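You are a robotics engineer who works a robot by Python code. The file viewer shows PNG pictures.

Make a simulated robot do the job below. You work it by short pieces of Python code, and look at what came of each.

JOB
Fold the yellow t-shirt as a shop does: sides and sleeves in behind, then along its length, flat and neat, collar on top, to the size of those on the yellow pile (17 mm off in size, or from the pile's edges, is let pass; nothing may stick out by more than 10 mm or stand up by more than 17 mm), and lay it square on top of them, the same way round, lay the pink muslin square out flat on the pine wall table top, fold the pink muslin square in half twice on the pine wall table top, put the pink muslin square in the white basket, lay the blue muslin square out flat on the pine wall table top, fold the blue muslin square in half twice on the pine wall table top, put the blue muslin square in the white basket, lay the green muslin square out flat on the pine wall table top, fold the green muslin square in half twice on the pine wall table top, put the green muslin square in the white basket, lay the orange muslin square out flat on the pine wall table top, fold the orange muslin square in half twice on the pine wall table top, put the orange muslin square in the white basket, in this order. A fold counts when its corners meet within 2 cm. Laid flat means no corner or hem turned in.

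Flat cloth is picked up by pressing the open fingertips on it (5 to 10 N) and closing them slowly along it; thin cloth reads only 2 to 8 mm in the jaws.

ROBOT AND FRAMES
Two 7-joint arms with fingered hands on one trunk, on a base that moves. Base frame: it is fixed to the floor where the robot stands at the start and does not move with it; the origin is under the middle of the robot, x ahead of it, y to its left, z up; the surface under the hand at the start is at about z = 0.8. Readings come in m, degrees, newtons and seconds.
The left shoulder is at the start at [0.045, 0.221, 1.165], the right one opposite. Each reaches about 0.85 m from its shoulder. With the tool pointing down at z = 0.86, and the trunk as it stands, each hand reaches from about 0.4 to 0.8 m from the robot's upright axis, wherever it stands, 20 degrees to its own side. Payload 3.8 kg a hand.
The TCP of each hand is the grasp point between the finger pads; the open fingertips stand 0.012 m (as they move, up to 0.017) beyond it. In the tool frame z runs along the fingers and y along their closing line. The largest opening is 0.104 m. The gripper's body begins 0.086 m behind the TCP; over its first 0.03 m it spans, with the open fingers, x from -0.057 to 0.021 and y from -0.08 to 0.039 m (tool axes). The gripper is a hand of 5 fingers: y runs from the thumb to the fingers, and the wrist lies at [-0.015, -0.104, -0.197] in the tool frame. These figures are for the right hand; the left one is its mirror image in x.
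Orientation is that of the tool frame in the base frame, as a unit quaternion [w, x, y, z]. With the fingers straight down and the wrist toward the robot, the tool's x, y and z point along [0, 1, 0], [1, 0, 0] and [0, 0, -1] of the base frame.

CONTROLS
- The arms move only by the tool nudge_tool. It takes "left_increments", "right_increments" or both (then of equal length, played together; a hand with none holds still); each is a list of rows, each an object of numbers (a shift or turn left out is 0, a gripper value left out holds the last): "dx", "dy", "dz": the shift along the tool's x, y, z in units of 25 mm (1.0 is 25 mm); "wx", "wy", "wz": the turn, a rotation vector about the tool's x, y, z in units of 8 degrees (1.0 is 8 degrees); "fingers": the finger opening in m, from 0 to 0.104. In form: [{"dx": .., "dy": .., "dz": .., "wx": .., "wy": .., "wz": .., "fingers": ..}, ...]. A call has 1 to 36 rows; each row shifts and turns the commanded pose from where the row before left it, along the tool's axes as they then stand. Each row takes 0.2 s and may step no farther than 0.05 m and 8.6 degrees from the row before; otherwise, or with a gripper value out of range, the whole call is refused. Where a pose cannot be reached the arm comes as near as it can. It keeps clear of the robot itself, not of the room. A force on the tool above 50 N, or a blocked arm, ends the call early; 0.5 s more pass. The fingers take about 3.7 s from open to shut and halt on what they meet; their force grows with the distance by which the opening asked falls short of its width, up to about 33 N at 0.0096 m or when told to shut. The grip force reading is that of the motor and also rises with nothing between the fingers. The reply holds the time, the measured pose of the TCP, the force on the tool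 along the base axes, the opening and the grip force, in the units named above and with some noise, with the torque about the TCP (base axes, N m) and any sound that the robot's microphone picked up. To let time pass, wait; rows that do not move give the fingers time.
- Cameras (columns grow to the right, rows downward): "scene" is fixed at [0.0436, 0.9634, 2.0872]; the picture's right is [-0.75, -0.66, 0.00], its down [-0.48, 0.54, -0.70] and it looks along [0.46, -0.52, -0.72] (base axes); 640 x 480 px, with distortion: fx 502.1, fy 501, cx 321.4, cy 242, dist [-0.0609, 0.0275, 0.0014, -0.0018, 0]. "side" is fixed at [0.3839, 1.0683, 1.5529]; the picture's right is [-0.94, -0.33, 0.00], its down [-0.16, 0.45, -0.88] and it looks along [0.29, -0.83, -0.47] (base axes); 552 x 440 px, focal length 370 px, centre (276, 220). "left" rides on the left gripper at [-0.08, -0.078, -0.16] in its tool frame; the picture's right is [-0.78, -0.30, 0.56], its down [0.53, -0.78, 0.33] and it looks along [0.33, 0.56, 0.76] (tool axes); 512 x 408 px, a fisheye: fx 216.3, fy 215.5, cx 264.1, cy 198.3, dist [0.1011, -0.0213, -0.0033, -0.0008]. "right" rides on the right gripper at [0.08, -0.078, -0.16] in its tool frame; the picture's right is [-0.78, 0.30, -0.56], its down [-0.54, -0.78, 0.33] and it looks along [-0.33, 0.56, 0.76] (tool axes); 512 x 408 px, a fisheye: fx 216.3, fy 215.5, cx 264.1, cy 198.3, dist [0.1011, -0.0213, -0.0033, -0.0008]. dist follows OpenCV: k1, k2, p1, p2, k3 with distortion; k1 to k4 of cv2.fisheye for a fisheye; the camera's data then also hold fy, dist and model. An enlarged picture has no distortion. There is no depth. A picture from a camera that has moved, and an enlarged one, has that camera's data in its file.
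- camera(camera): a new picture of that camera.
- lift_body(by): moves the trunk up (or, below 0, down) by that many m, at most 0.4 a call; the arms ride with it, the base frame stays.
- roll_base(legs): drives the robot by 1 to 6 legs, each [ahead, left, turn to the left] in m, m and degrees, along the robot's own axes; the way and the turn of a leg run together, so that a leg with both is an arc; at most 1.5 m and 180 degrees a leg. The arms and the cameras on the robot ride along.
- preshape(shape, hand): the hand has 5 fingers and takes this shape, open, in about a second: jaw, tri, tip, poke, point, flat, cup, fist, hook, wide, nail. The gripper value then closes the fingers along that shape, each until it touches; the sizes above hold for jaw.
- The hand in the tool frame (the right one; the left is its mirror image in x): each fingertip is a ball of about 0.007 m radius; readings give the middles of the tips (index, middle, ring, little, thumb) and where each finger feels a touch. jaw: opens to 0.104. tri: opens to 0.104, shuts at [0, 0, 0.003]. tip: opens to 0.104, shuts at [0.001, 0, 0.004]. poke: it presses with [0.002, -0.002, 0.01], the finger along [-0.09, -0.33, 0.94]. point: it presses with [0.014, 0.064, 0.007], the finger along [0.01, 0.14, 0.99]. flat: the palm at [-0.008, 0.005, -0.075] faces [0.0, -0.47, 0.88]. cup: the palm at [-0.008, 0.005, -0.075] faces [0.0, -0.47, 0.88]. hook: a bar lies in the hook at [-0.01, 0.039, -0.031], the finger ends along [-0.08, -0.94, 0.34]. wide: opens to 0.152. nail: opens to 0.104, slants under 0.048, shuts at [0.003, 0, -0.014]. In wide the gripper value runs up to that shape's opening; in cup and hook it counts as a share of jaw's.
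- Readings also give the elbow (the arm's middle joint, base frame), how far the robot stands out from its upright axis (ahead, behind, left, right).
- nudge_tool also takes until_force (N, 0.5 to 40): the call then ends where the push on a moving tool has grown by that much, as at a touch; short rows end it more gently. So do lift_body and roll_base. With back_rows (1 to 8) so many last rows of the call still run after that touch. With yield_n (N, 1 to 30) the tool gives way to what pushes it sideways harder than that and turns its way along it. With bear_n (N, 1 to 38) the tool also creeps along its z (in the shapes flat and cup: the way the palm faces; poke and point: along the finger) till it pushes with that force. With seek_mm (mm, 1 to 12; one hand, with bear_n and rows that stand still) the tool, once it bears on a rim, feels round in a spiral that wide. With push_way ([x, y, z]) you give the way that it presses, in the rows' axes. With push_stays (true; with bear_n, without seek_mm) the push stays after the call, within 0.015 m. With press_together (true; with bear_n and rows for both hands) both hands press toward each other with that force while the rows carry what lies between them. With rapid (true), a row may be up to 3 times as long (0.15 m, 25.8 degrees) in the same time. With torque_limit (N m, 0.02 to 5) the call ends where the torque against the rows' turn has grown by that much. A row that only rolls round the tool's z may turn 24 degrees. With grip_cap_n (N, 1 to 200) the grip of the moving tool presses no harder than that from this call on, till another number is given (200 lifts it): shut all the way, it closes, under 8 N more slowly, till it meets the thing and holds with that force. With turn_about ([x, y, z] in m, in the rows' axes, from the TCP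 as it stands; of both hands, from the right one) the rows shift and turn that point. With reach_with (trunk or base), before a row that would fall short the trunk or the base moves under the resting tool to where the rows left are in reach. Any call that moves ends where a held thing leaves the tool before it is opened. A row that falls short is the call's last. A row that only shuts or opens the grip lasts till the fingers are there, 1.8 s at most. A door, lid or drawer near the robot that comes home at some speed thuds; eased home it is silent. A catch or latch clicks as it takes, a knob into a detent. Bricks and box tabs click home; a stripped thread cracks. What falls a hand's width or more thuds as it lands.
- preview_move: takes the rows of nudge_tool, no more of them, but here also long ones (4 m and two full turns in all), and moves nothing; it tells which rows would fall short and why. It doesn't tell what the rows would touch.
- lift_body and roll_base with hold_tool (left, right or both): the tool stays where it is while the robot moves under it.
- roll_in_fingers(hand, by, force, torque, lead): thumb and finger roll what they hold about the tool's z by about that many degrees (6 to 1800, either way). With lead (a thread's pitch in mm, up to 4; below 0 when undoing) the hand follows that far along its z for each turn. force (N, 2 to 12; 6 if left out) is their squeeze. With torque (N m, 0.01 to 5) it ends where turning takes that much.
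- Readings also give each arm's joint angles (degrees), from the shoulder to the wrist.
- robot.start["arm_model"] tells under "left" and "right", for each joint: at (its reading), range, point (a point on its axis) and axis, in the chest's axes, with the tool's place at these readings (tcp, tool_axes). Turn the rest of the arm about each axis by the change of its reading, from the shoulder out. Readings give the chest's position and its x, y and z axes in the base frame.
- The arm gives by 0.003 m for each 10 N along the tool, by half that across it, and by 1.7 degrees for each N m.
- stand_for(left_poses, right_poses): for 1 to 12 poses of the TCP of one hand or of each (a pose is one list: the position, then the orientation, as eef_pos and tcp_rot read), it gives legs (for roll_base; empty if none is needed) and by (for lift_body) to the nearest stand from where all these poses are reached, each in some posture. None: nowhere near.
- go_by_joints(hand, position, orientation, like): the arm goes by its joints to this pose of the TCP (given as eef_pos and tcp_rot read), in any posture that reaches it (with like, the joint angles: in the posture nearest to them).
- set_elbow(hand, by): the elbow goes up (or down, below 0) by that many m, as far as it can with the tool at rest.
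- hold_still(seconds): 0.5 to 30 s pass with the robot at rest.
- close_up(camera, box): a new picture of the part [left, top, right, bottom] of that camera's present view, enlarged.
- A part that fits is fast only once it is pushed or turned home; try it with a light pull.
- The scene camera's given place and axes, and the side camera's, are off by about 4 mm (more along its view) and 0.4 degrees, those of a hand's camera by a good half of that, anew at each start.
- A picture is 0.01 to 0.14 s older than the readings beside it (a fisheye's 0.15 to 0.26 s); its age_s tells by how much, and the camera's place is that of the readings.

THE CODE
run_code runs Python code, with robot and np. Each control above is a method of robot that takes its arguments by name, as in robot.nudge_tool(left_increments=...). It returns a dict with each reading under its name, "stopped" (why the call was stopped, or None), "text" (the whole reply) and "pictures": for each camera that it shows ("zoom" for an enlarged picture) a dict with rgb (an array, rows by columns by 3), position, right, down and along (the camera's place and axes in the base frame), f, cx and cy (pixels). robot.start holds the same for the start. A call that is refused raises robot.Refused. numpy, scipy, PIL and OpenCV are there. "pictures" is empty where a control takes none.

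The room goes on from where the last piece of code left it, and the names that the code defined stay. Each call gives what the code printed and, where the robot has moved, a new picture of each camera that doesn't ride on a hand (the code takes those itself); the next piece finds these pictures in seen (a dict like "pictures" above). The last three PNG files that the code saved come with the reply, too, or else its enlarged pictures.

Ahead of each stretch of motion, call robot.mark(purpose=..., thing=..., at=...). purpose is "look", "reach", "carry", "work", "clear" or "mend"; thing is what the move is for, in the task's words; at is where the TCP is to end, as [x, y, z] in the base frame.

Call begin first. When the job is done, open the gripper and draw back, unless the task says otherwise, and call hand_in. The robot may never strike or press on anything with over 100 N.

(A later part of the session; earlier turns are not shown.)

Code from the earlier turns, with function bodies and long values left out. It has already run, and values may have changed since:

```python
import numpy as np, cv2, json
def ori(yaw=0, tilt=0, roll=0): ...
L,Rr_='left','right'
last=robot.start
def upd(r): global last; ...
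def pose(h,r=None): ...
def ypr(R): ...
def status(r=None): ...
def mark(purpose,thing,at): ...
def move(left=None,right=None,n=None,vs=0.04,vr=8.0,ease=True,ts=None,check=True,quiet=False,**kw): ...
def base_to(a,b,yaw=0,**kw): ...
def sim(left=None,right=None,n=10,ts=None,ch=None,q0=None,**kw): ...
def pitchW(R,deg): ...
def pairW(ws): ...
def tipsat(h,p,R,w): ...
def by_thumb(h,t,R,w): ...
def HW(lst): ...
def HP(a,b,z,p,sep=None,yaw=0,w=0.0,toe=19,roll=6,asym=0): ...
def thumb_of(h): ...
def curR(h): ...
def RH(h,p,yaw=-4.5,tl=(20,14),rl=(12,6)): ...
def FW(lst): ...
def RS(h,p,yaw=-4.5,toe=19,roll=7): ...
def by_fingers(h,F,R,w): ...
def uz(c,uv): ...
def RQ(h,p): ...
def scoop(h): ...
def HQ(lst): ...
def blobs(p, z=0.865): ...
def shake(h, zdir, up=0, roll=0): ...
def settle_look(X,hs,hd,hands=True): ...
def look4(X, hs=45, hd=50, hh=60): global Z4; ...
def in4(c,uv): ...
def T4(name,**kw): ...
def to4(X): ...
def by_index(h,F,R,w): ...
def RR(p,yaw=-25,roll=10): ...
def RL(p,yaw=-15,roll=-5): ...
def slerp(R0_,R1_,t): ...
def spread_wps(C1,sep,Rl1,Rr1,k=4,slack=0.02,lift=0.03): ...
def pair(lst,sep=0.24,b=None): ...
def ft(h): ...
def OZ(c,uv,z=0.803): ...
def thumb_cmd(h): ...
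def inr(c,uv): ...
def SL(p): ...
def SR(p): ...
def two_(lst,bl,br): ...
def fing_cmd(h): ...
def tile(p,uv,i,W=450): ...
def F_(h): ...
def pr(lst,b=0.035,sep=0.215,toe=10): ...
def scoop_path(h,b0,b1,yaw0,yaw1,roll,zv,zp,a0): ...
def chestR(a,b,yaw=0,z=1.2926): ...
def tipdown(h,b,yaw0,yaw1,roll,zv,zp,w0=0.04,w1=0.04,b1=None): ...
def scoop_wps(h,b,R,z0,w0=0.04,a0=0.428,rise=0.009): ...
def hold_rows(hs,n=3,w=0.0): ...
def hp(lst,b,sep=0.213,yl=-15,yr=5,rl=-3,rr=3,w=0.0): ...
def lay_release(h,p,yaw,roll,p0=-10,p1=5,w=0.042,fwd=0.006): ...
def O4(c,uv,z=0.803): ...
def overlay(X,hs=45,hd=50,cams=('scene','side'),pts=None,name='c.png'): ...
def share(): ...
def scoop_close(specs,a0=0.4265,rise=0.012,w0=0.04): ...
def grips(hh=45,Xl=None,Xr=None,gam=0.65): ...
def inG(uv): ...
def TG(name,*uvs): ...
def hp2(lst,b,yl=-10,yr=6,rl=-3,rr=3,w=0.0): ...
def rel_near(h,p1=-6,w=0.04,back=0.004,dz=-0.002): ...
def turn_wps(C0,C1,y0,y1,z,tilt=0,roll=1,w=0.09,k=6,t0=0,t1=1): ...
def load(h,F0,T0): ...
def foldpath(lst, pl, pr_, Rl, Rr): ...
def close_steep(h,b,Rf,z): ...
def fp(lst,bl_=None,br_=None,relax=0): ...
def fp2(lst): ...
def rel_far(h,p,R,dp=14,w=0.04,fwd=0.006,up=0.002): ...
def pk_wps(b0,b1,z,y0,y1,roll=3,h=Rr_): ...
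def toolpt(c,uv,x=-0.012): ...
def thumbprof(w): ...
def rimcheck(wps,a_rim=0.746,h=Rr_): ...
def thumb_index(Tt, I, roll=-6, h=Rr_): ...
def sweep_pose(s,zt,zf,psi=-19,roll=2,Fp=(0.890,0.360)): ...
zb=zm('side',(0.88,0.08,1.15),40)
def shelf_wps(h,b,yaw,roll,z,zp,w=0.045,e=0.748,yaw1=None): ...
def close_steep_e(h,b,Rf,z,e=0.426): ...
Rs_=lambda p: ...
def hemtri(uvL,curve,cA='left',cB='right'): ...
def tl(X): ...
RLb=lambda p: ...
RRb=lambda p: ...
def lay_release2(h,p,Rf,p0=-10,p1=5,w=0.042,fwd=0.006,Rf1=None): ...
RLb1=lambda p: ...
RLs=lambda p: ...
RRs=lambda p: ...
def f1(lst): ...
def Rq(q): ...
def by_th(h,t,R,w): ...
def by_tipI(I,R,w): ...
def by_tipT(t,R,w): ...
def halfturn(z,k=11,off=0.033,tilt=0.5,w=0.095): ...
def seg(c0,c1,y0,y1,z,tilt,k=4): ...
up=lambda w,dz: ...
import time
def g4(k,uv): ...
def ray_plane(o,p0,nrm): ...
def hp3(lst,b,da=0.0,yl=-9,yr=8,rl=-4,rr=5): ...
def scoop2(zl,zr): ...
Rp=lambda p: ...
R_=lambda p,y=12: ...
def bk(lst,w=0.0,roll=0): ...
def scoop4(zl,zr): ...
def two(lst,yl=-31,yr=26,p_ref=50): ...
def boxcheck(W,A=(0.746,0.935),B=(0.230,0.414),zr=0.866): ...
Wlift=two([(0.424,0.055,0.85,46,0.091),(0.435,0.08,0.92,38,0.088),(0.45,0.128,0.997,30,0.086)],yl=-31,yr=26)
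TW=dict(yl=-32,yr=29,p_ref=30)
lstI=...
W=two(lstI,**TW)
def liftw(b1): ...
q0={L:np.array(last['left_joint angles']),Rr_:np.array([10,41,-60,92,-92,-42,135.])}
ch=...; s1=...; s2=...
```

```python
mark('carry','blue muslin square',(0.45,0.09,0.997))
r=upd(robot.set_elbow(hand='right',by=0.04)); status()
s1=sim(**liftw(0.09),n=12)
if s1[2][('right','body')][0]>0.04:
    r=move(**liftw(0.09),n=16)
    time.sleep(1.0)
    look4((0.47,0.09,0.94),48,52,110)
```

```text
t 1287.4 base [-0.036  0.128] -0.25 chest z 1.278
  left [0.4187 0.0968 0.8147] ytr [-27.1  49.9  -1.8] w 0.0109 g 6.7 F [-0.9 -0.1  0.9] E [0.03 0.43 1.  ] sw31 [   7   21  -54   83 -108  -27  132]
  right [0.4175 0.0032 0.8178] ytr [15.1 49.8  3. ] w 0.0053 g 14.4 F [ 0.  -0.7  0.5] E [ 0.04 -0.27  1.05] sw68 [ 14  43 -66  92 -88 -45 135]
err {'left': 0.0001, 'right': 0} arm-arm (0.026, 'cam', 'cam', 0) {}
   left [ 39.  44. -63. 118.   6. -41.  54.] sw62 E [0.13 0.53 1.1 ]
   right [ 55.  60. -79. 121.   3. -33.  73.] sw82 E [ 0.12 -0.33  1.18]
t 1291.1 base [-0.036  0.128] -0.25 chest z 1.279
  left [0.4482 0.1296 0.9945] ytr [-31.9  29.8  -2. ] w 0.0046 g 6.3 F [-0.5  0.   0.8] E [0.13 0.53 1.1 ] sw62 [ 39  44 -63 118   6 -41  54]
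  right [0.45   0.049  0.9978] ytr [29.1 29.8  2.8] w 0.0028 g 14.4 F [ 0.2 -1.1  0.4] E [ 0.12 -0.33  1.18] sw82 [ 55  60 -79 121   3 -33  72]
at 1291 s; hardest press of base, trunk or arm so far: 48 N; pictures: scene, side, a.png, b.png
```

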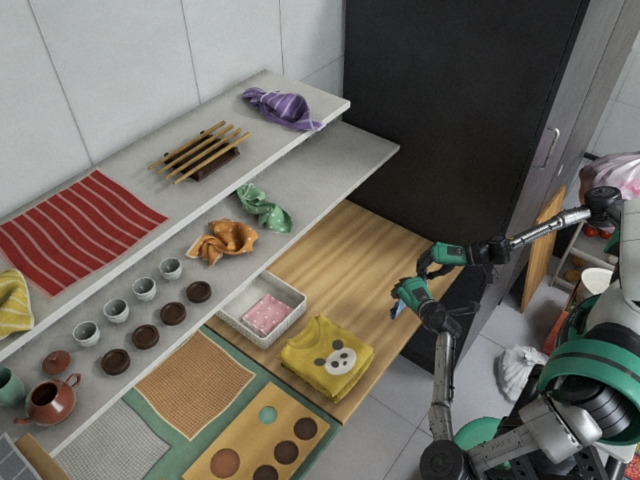

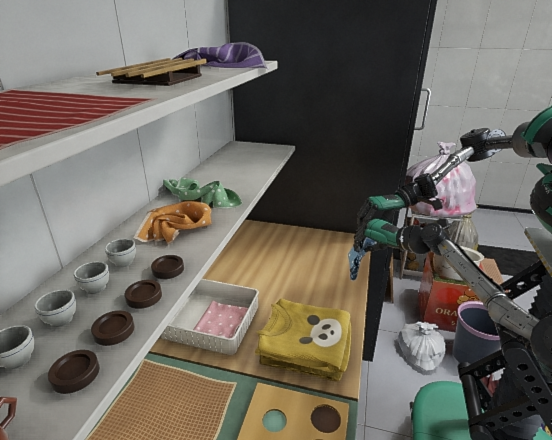

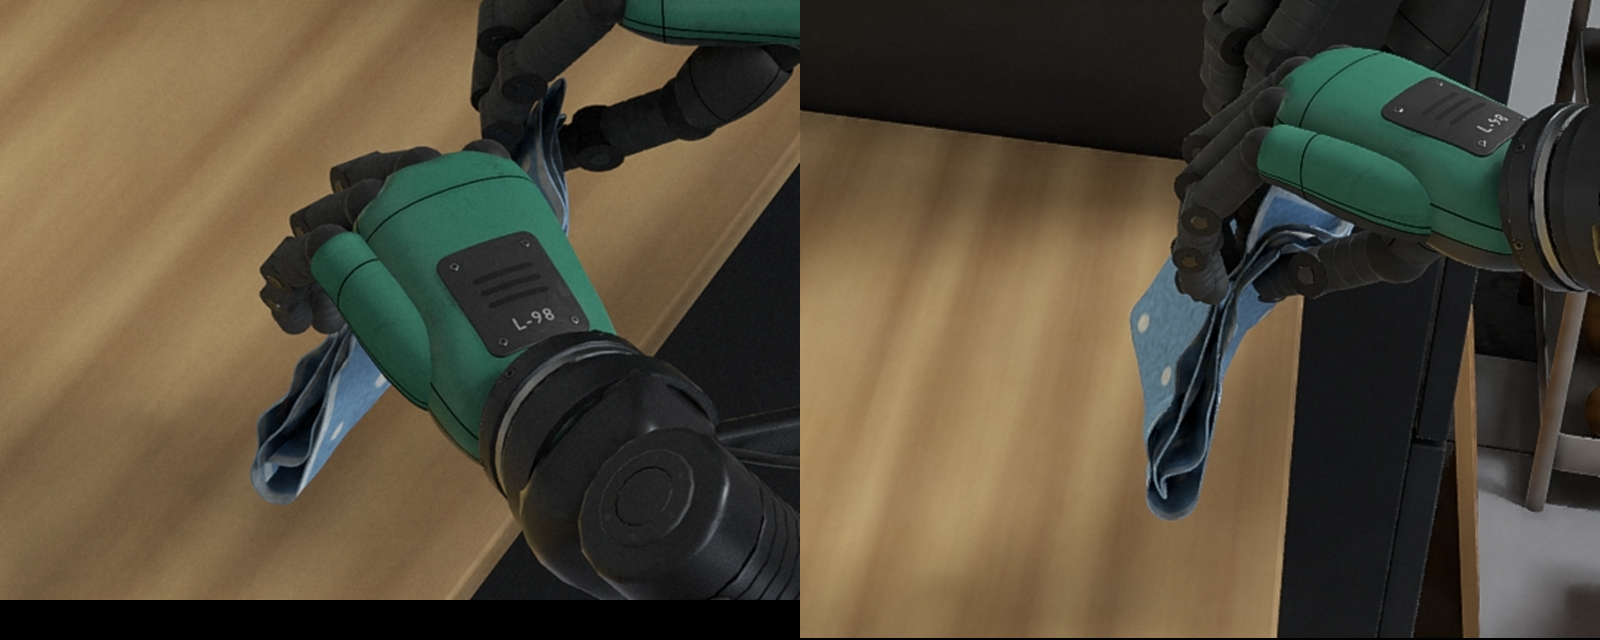

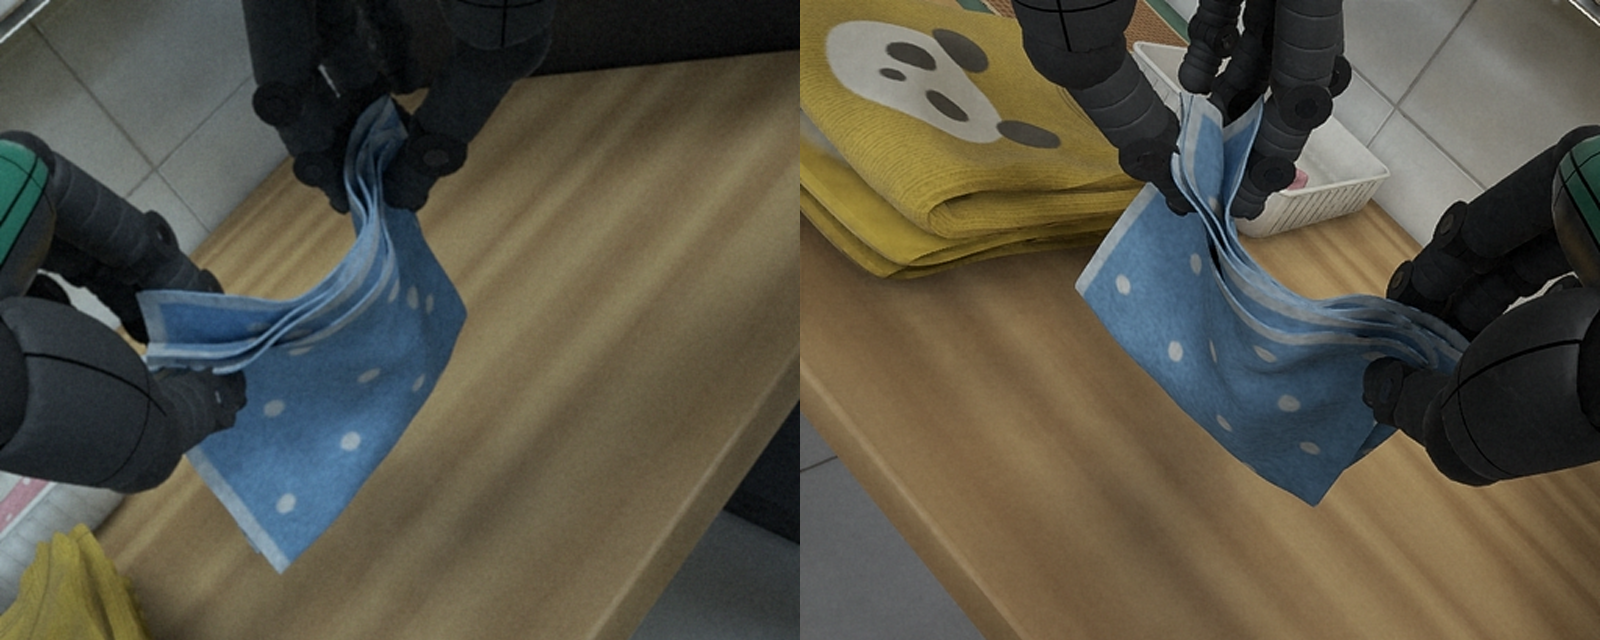

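```python
pc=(pose(L)[0]+pose(Rr_)[0])/2
for nm,kw in (('foldL',dict(scene=(280,502),side=(1172,519),right=(1075,286),left=(279,573))),('foldR',dict(side=(1130,322),left=(467,316),right=(1314,506)))):
    X=T4(nm,**kw); print('  rel',(X-pc).round(3))
    zb=X[2] if nm=='foldL' else min(zb,X[2])
print(zb)
if zb>0.883:
    mark('carry','blue muslin square',(0.828,0.322,0.852))
    r=base_to(0.196,0.362)
    time.sleep(0.8)
    look4((0.76,0.32,0.9),55,60,120)
```

```text
foldL [0.4678 0.1663 0.9031] [array([-0.,  5.]), array([7.1, 2.1]), array([9.8, 2.9]), array([-5.1,  2.1])]
  rel [ 0.019  0.077 -0.093]
foldR [0.4932 0.0307 0.8928] [array([9.1, 9.5]), array([-7.9,  0.8]), array([10. ,  2.6])]
  rel [ 0.044 -0.059 -0.103]
0.8927522193624212
t 1294.1 base [0.193 0.37 ] 0.15 chest z 1.279
  left [0.6814 0.3761 0.9946] ytr [-31.3  29.9  -2.2] w 0.0046 g 6.1 F [-0.3  0.1  0.9] E [0.36 0.77 1.1 ] sw62 [ 39  44 -63 118   6 -41  54]
  right [0.684  0.2949 0.9975] ytr [29.8 29.8  2.6] w 0.0028 g 14.3 F [ 0.3 -0.8  0.5] E [ 0.36 -0.09  1.18] sw82 [ 55  60 -79 121   2 -33  72]
at 1294 s; hardest press of base, trunk or arm so far: 48 N; pictures: scene, side, a.png, b.png
```

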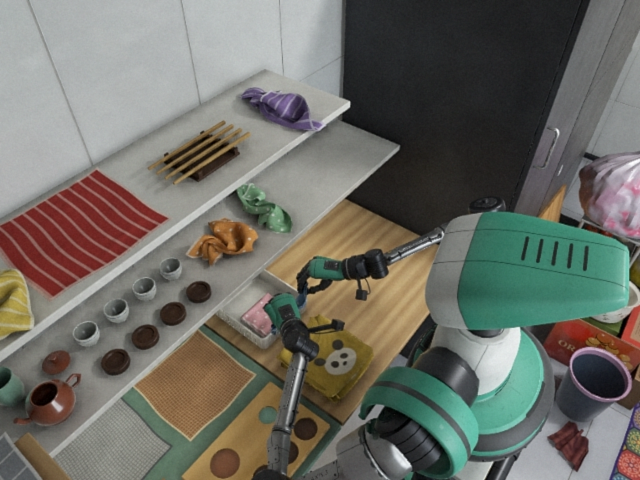

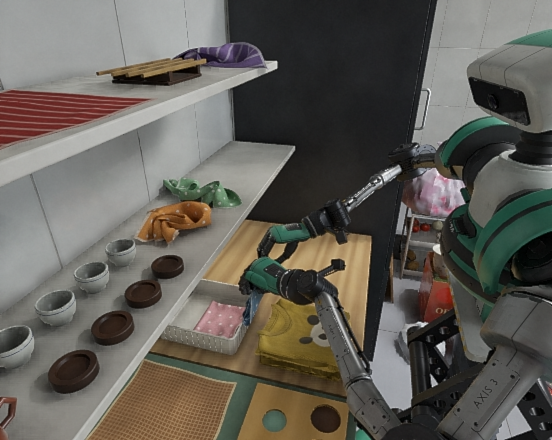

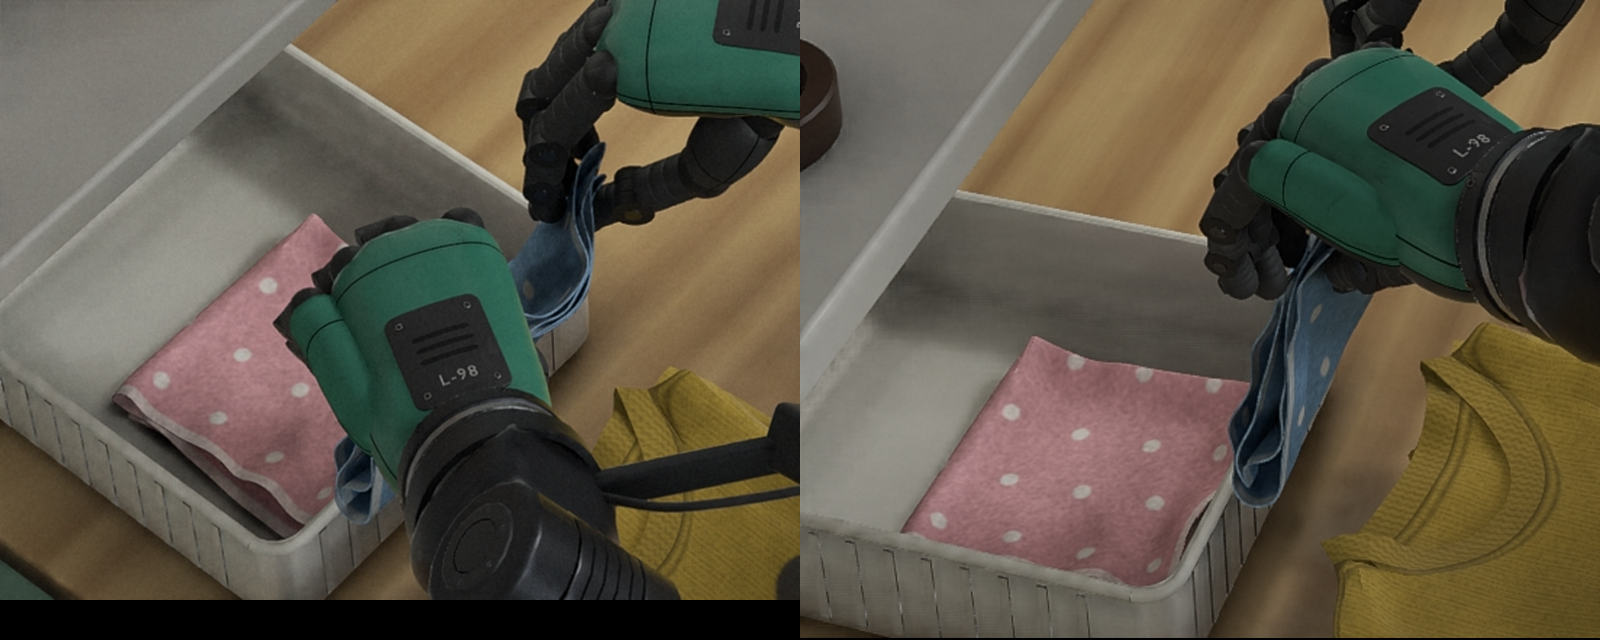

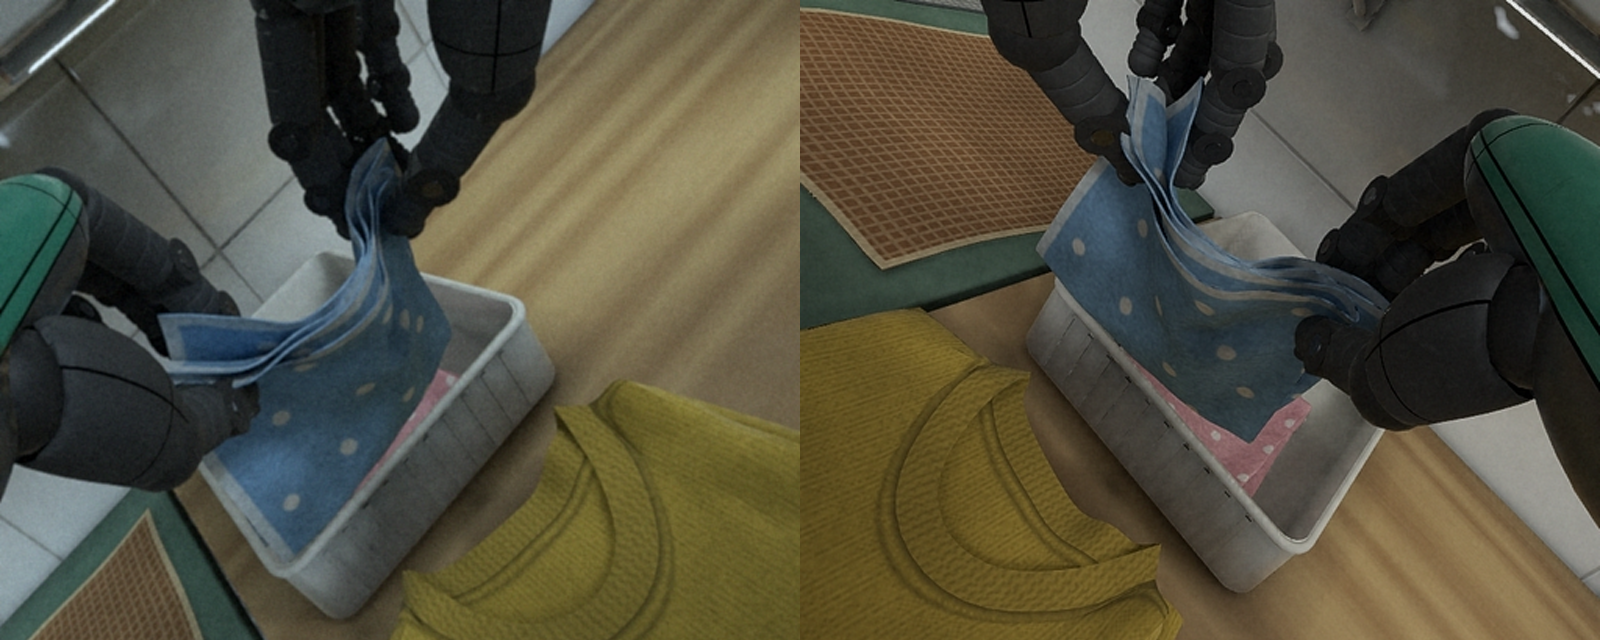

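```python
for c,uv in (('left',(420,275)),('left',(490,293)),('left',(350,256)),('left',(225,495)),('left',(262,545)),('left',(400,445)),('right',(1350,470)),('right',(1320,520)),('right',(1215,222)),('right',(1150,365)),('right',(1240,495)),('right',(1290,245))): O4(c,uv,0.864)
for c,uv in (('scene',(400,120)),('scene',(100,432)),('scene',(230,525)),('side',(1100,218)),('side',(950,548))): O4(c,uv,0.864)
```

```text
left (420, 275) [0.8113 0.2259 0.864 ]
left (490, 293) [0.7527 0.2269 0.864 ]
left (350, 256) [0.8931 0.2236 0.864 ]
left (225, 495) [0.8078 0.4187 0.864 ]
left (262, 545) [0.7571 0.4194 0.864 ]
left (400, 445) [0.7304 0.3325 0.864 ]
right (1350, 470) [0.7974 0.2313 0.864 ]
right (1320, 520) [0.7529 0.2306 0.864 ]
right (1215, 222) [0.881 0.425 0.864]
right (1150, 365) [0.7374 0.3524 0.864 ]
right (1240, 495) [0.725  0.2709 0.864 ]
right (1290, 245) [0.9407 0.3795 0.864 ]
scene (400, 120) [0.8463 0.2247 0.864 ]
scene (100, 432) [0.835  0.4252 0.864 ]
scene (230, 525) [0.7624 0.426  0.864 ]
side (1100, 218) [0.846  0.2248 0.864 ]
side (950, 548) [0.8246 0.4255 0.864 ]
at 1294 s; hardest press of base, trunk or arm so far: 48 N; pictures: none, as the robot has not moved
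```

```python
bc=0.326
lstI=[(0.74,0.33,0.985,33,0.082),(0.80,bc,0.963,35,0.08),(0.86,bc,0.938,36,0.078),(0.889,bc,0.917,36,0.077),(0.873,bc,0.897,35,0.077),(0.85,bc,0.876,33,0.077)]
W=two(lstI,**TW)
s2=sim(**W,n=24); print({k:v for k,v in s2[2].items() if v[0]<0.05})
r=move(**W,n=22,ts=[0.2,0.38,0.56,0.71,0.85,1])
time.sleep(0.5)
look4((0.86,0.325,0.84),50,55,110)
```

```text
err {'left': 0.0002, 'right': 0.0002} arm-arm (0.045, 'cam', 'cam', 23) {('left', 'shelf'): (0.017, 'palm', 6), ('right', 'shelf'): (0.014, 'palm', 6)}
   left [ 49.  17. -67.  57.   8.  -7.  45.] sw61 E [0.43 0.65 1.09]
   right [ 50.  30. -71.  64.  -8.  -4.  70.] sw72 E [0.42 0.03 1.11]
{('left', 'shelf'): (0.017, 'palm', 6), ('left', 'basket'): (0.043, 'knuck', 23), ('right', 'shelf'): (0.014, 'palm', 6), ('right', 'basket'): (0.046, 'knuck', 23)}
t 1298.9 base [0.193 0.369] 0.15 chest z 1.279
  left [0.8474 0.3621 0.8747] ytr [-32.   32.5  -0.3] w 0.0024 g 6.4 F [-0.3  0.   1. ] E [0.43 0.65 1.09] sw60 [ 48  17 -66  58  10  -7  42]
  right [0.8497 0.2866 0.8777] ytr [29.  32.8  1.4] w 0.0014 g 13.7 F [ 0.3 -0.7  0.5] E [0.42 0.03 1.11] sw71 [ 50  29 -70  64  -4  -4  65]
at 1300 s; hardest press of base, trunk or arm so far: 48 N; pictures: scene, side, a.png, b.png
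```

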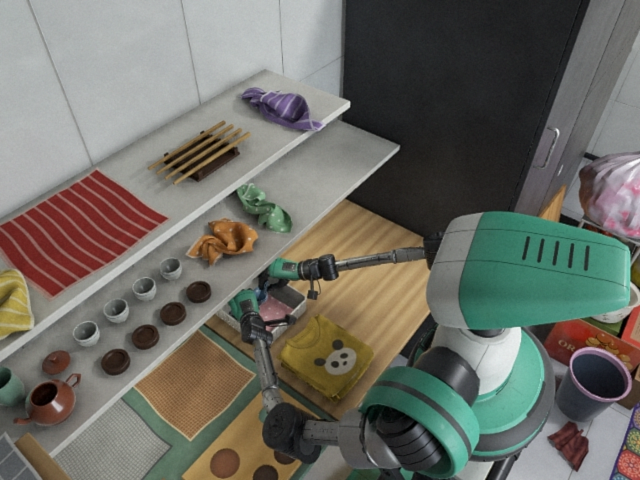

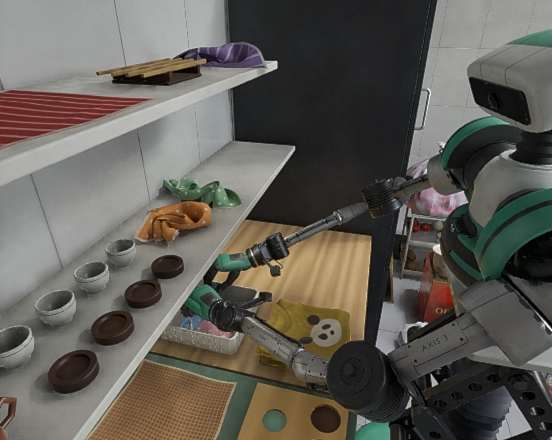

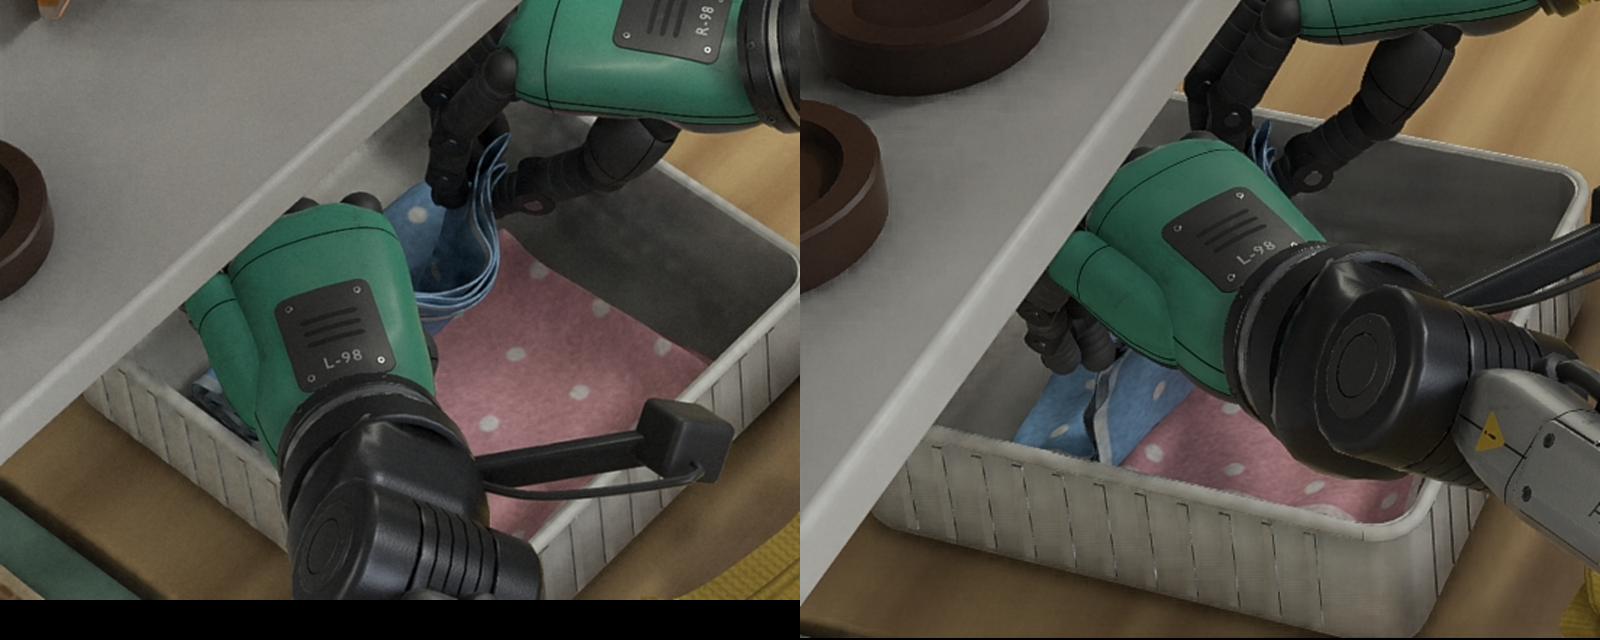

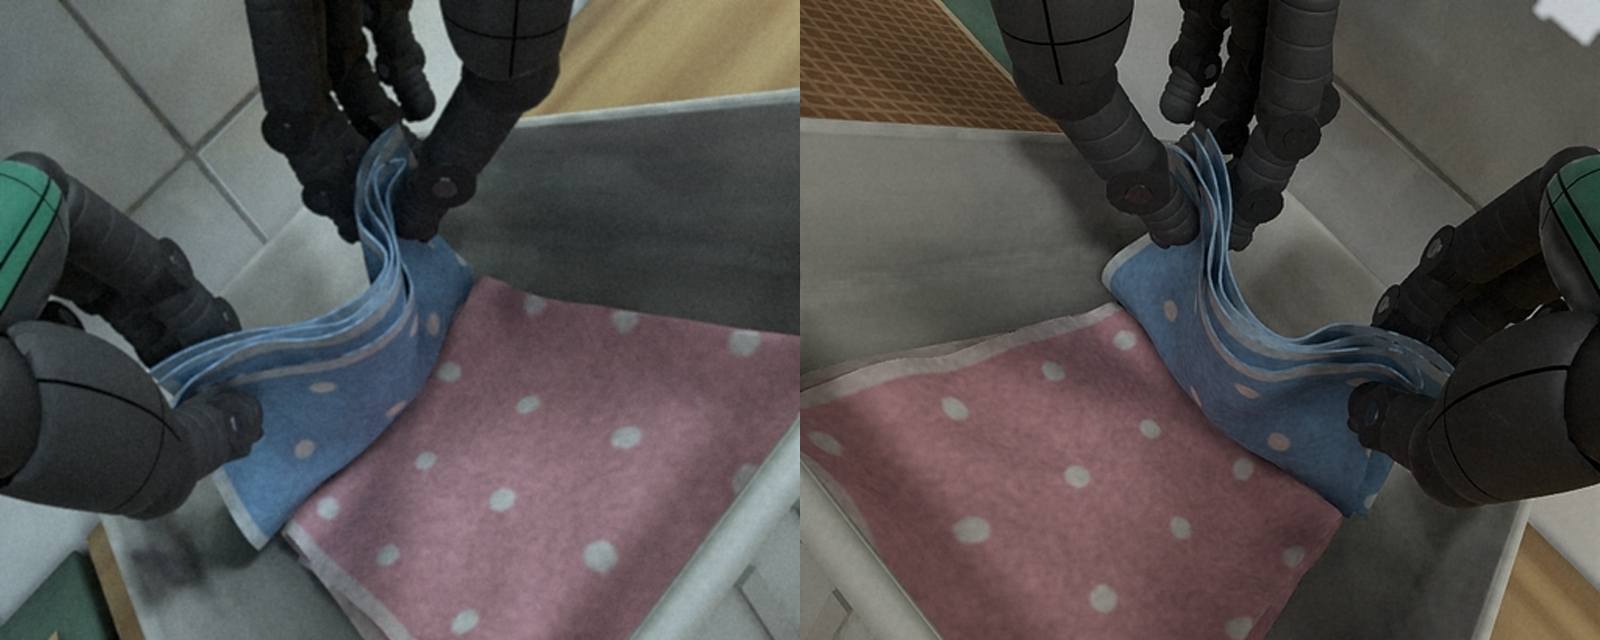

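```python
W=two([(0.833,bc,0.858,31,0.077),(0.822,bc,0.845,29,0.078)],**TW)
def rel2(h,p,R,dps=(-6,-13,-18),ws=(0.014,0.032,0.05),dz=-0.002,back=0.004):
    Fp=p+R@np.array([0,0.007,0.004])
    return [by_fingers(h,Fp+np.array([-back*i/2,0,dz]),pitchW(R,d),w) for i,(d,w) in enumerate(zip(dps,ws))]
Wr_={h:W[h]+rel2(h,*W[h][-1][:2]) for h in W}
rimcheck(Wr_['right']); rimcheck(Wr_['left'],h=L); boxcheck(Wr_,B=(0.235,0.418))
for h in Wr_: print(tipsat(h,*Wr_[h][-1]).tolist())
s2=sim(**Wr_,n=10); print({k:v for k,v in s2[2].items() if v[0]<0.05})
```

```text
[0.833 0.288 0.859] p31 rim 0.037 shelf 0.106 pile 0.036
[0.822 0.287 0.846] p29 rim 0.022 shelf 0.116 pile 0.023
[0.816 0.284 0.842] p24 rim 0.019 shelf 0.102 pile 0.030
[0.806 0.281 0.841] p18 rim 0.012 shelf 0.086 pile 0.041
[0.796 0.277 0.841] p13 rim 0.001 shelf 0.075 pile 0.046
[0.831 0.362 0.856] p31 rim 0.035 shelf 0.107 pile 0.033
[0.82  0.363 0.843] p29 rim 0.020 shelf 0.117 pile 0.021
[0.814 0.366 0.839] p24 rim 0.018 shelf 0.104 pile 0.027
[0.805 0.37  0.838] p18 rim 0.010 shelf 0.088 pile 0.037
[0.795 0.374 0.837] p14 rim 0.000 shelf 0.078 pile 0.044
[0.833 0.288 0.859]  left 0.009(3) right 0.007(3)
[0.822 0.287 0.846]  left 0.006(3) right 0.005(3)
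[0.816 0.284 0.842]  left 0.005(5) right 0.002(5)
[0.806 0.281 0.841]  left 0.002(5) right 0.001(5)
[0.796 0.277 0.841]  left 0.001(5) right -0.000(5)
[[0.82, 0.354, 0.842], [0.828, 0.368, 0.839], [0.837, 0.383, 0.839], [0.842, 0.401, 0.85], [0.766, 0.388, 0.828]]
[[0.822, 0.296, 0.845], [0.83, 0.281, 0.842], [0.838, 0.266, 0.842], [0.842, 0.248, 0.853], [0.767, 0.265, 0.831]]
err {'left': 0.0001, 'right': 0.0001} arm-arm (0.044, 'cam', 'cam', 0) {('left', 'basket'): (-0.002, 'knuck', 9), ('left', 'pile'): (0.024, 'flange', 3), ('right', 'basket'): (0.001, 'knuck', 9)}
   left [  70.   21. -105.   62.   55.  -10.   45.] sw98 E [0.47 0.67 1.16]
   right [  78.   30. -119.   67.   31.   -3.   79.] sw114 E [0.47 0.02 1.2 ]
{('left', 'basket'): (-0.002, 'knuck', 9), ('left', 'pile'): (0.024, 'flange', 3), ('right', 'basket'): (0.001, 'knuck', 9), ('right', 'pile'): (0.036, 'flange', 3)}
at 1300 s; hardest press of base, trunk or arm so far: 48 N; pictures: none, as the robot has not moved
```

```python
W=two([(0.837,bc,0.862,31,0.077),(0.828,bc,0.850,29,0.077)],**TW)
def rel3(h,p,R,dps=(-6,-12,-17),ws=(0.014,0.032,0.048),dz=-0.002,back=0.004):
    Fp=p+R@np.array([0,0.007,0.004]); y,t,ro=ypr(R)
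    return [by_fingers(h,Fp+np.array([-back*i/2,0,dz]),ori(y,t+d,ro),w) for i,(d,w) in enumerate(zip(dps,ws))]
Wr_={h:W[h]+rel3(h,*W[h][-1][:2]) for h in W}
rimcheck(Wr_['right'][-2:]); rimcheck(Wr_['left'][-2:],h=L); boxcheck(Wr_,B=(0.235,0.418))
s2=sim(**Wr_,n=10); print({k:v for k,v in s2[2].items() if v[0]<0.05})
if s2[1][0]>0.004:
    r=move(**W,n=5,quiet=True)
    mark('clear','blue muslin square',Wr_['right'][-1][0])
    r=move(**{h:Wr_[h][2:] for h in W},n=10,ease=False)
    time.sleep(0.5)
    look4((0.82,0.325,0.83),50,55,110)
```

```text
[0.813 0.28  0.846] p17 rim 0.019 shelf 0.076 pile 0.047
[0.804 0.276 0.846] p12 rim 0.010 shelf 0.062 pile 0.055
[0.811 0.37  0.843] p17 rim 0.018 shelf 0.077 pile 0.044
[0.802 0.375 0.843] p12 rim 0.009 shelf 0.063 pile 0.053
[0.837 0.288 0.863]  left 0.011(3) right 0.009(3)
[0.828 0.288 0.851]  left 0.007(3) right 0.005(3)
[0.822 0.285 0.847]  left 0.008(3) right 0.006(3)
[0.813 0.28  0.846]  left 0.009(3) right 0.007(3)
[0.804 0.276 0.846]  left 0.010(3) right 0.008(3)
err {'left': 0.0001, 'right': 0.0002} arm-arm (0.035, 'cam', 'cam', 9) {('left', 'basket'): (0.01, 'knuck', 8), ('left', 'pile'): (0.031, 'flange', 2), ('right', 'basket'): (0.012, 'knuck', 8)}
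   left [ 67.  21. -96.  63.  46. -20.  38.] sw89 E [0.47 0.66 1.15]
   right [  81.   28. -121.   69.   33.   -9.   72.] sw115 E [0.48 0.03 1.21]
{('left', 'basket'): (0.01, 'knuck', 8), ('left', 'pile'): (0.031, 'flange', 2), ('right', 'basket'): (0.012, 'knuck', 8), ('right', 'pile'): (0.042, 'flange', 2)}
t 1304.3 base [0.193 0.369] 0.15 chest z 1.279
  left [0.8017 0.3748 0.8427] ytr [-32.2  12.1  -2.5] w 0.0476 g 0.1 F [0.  0.  0.9] E [0.47 0.66 1.16] sw93 [  69   20 -100   63   46  -18   42]
  right [0.8035 0.2767 0.8456] ytr [28.9 12.2  3.5] w 0.0458 g 0.0 F [ 0.2 -0.6  0.5] E [0.48 0.03 1.21] sw116 [  82   28 -122   69   28   -8   78]
at 1304 s; hardest press of base, trunk or arm so far: 48 N; pictures: scene, side, a.png, b.png
```

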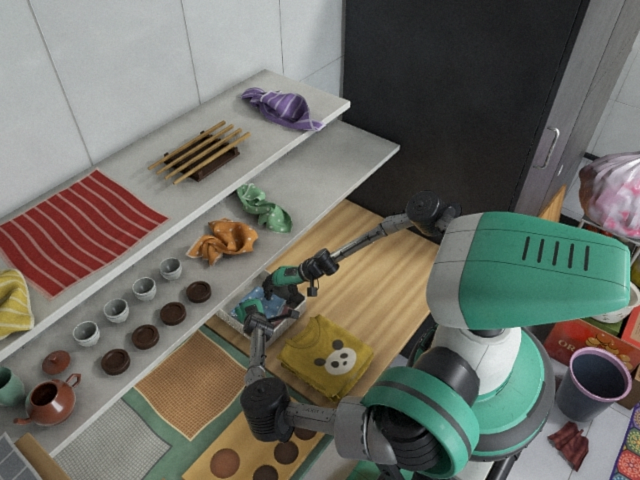

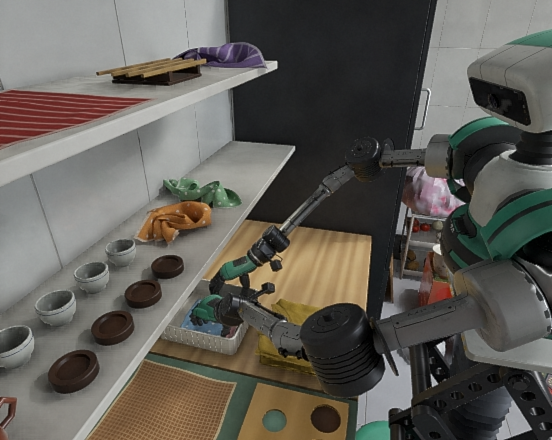

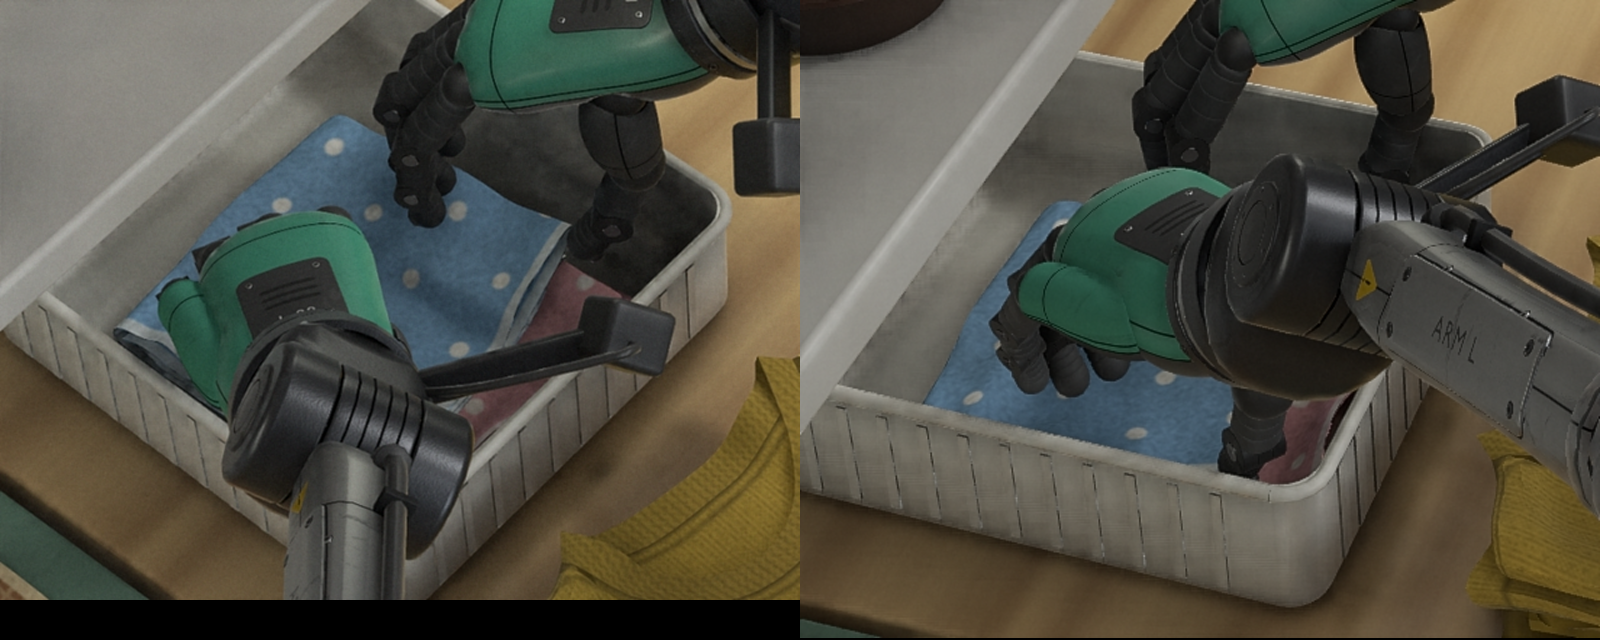

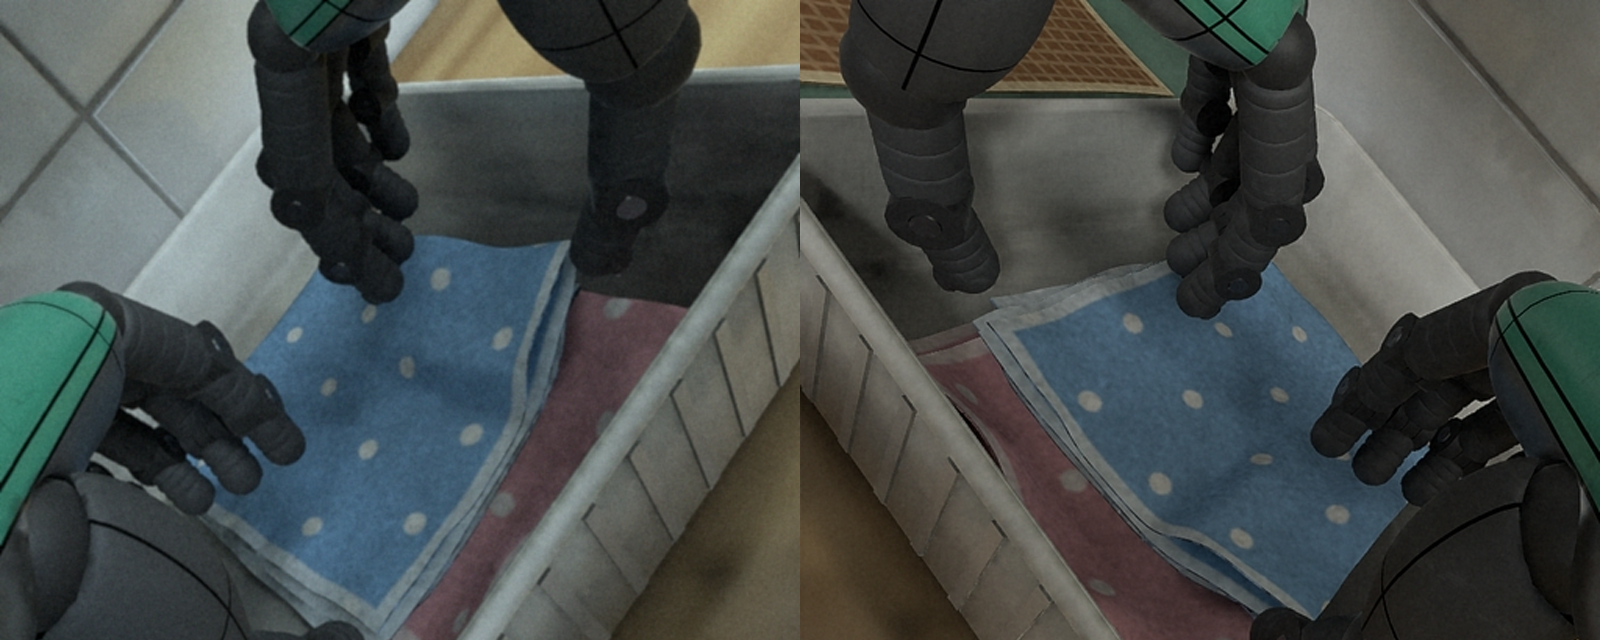

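```python
Wl=[((0.805,0.376,0.88),ori(-31,17,-2),0.048),((0.775,0.385,0.925),ori(-28,26,-1),0.046),((0.68,0.40,0.965),ori(-22,28,0),0.044),((0.62,0.41,1.02),ori(-16,22,0),0.042)]
Wr=[((0.807,0.275,0.883),ori(28,17,3),0.046),((0.775,0.26,0.925),ori(26,28,2),0.046),((0.69,0.225,0.945),ori(22,38,1),0.046),((0.62,0.20,0.95),ori(20,45,0),0.046)]
s=sim(left=Wl,right=Wr,n=16); print({k:v for k,v in s[2].items() if v[0]<0.05})
mark('clear','blue muslin square',Wl[-1][0])
r=move(left=Wl,right=Wr,n=15)
look4((0.83,0.33,0.82),45,50,60)
```

```text
err {'left': 0, 'right': 0} arm-arm (0.037, 'cam', 'cam', 0) {('left', 'basket'): (0.028, 'knuck', 0), ('right', 'basket'): (0.029, 'knuck', 0)}
   left [ 49.  48. -72. 134.   5. -72.  69.] sw67 E [0.37 0.79 1.14]
   right [ 27.  74. -75. 125. -63. -43. 121.] sw93 E [ 0.27 -0.13  1.18]
{('left', 'shelf'): (0.049, 'palm', 6), ('left', 'basket'): (0.028, 'knuck', 0), ('right', 'basket'): (0.029, 'knuck', 0)}
t 1308.5 base [0.193 0.369] 0.15 chest z 1.279
  left [0.6194 0.41   1.0202] ytr [-16.   22.1   0.1] w 0.043 g 0.1 F [-0.5  0.   0.9] E [0.37 0.79 1.14] sw67 [ 48  48 -72 135   5 -72  69]
  right [0.6206 0.1991 0.9504] ytr [20.2 44.7  0.2] w 0.0455 g 0.1 F [ 0.3 -0.9  0.5] E [ 0.27 -0.13  1.18] sw94 [ 28  74 -76 126 -63 -42 121]
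at 1309 s; hardest press of base, trunk or arm so far: 48 N; pictures: scene, side, a.png, b.png
```

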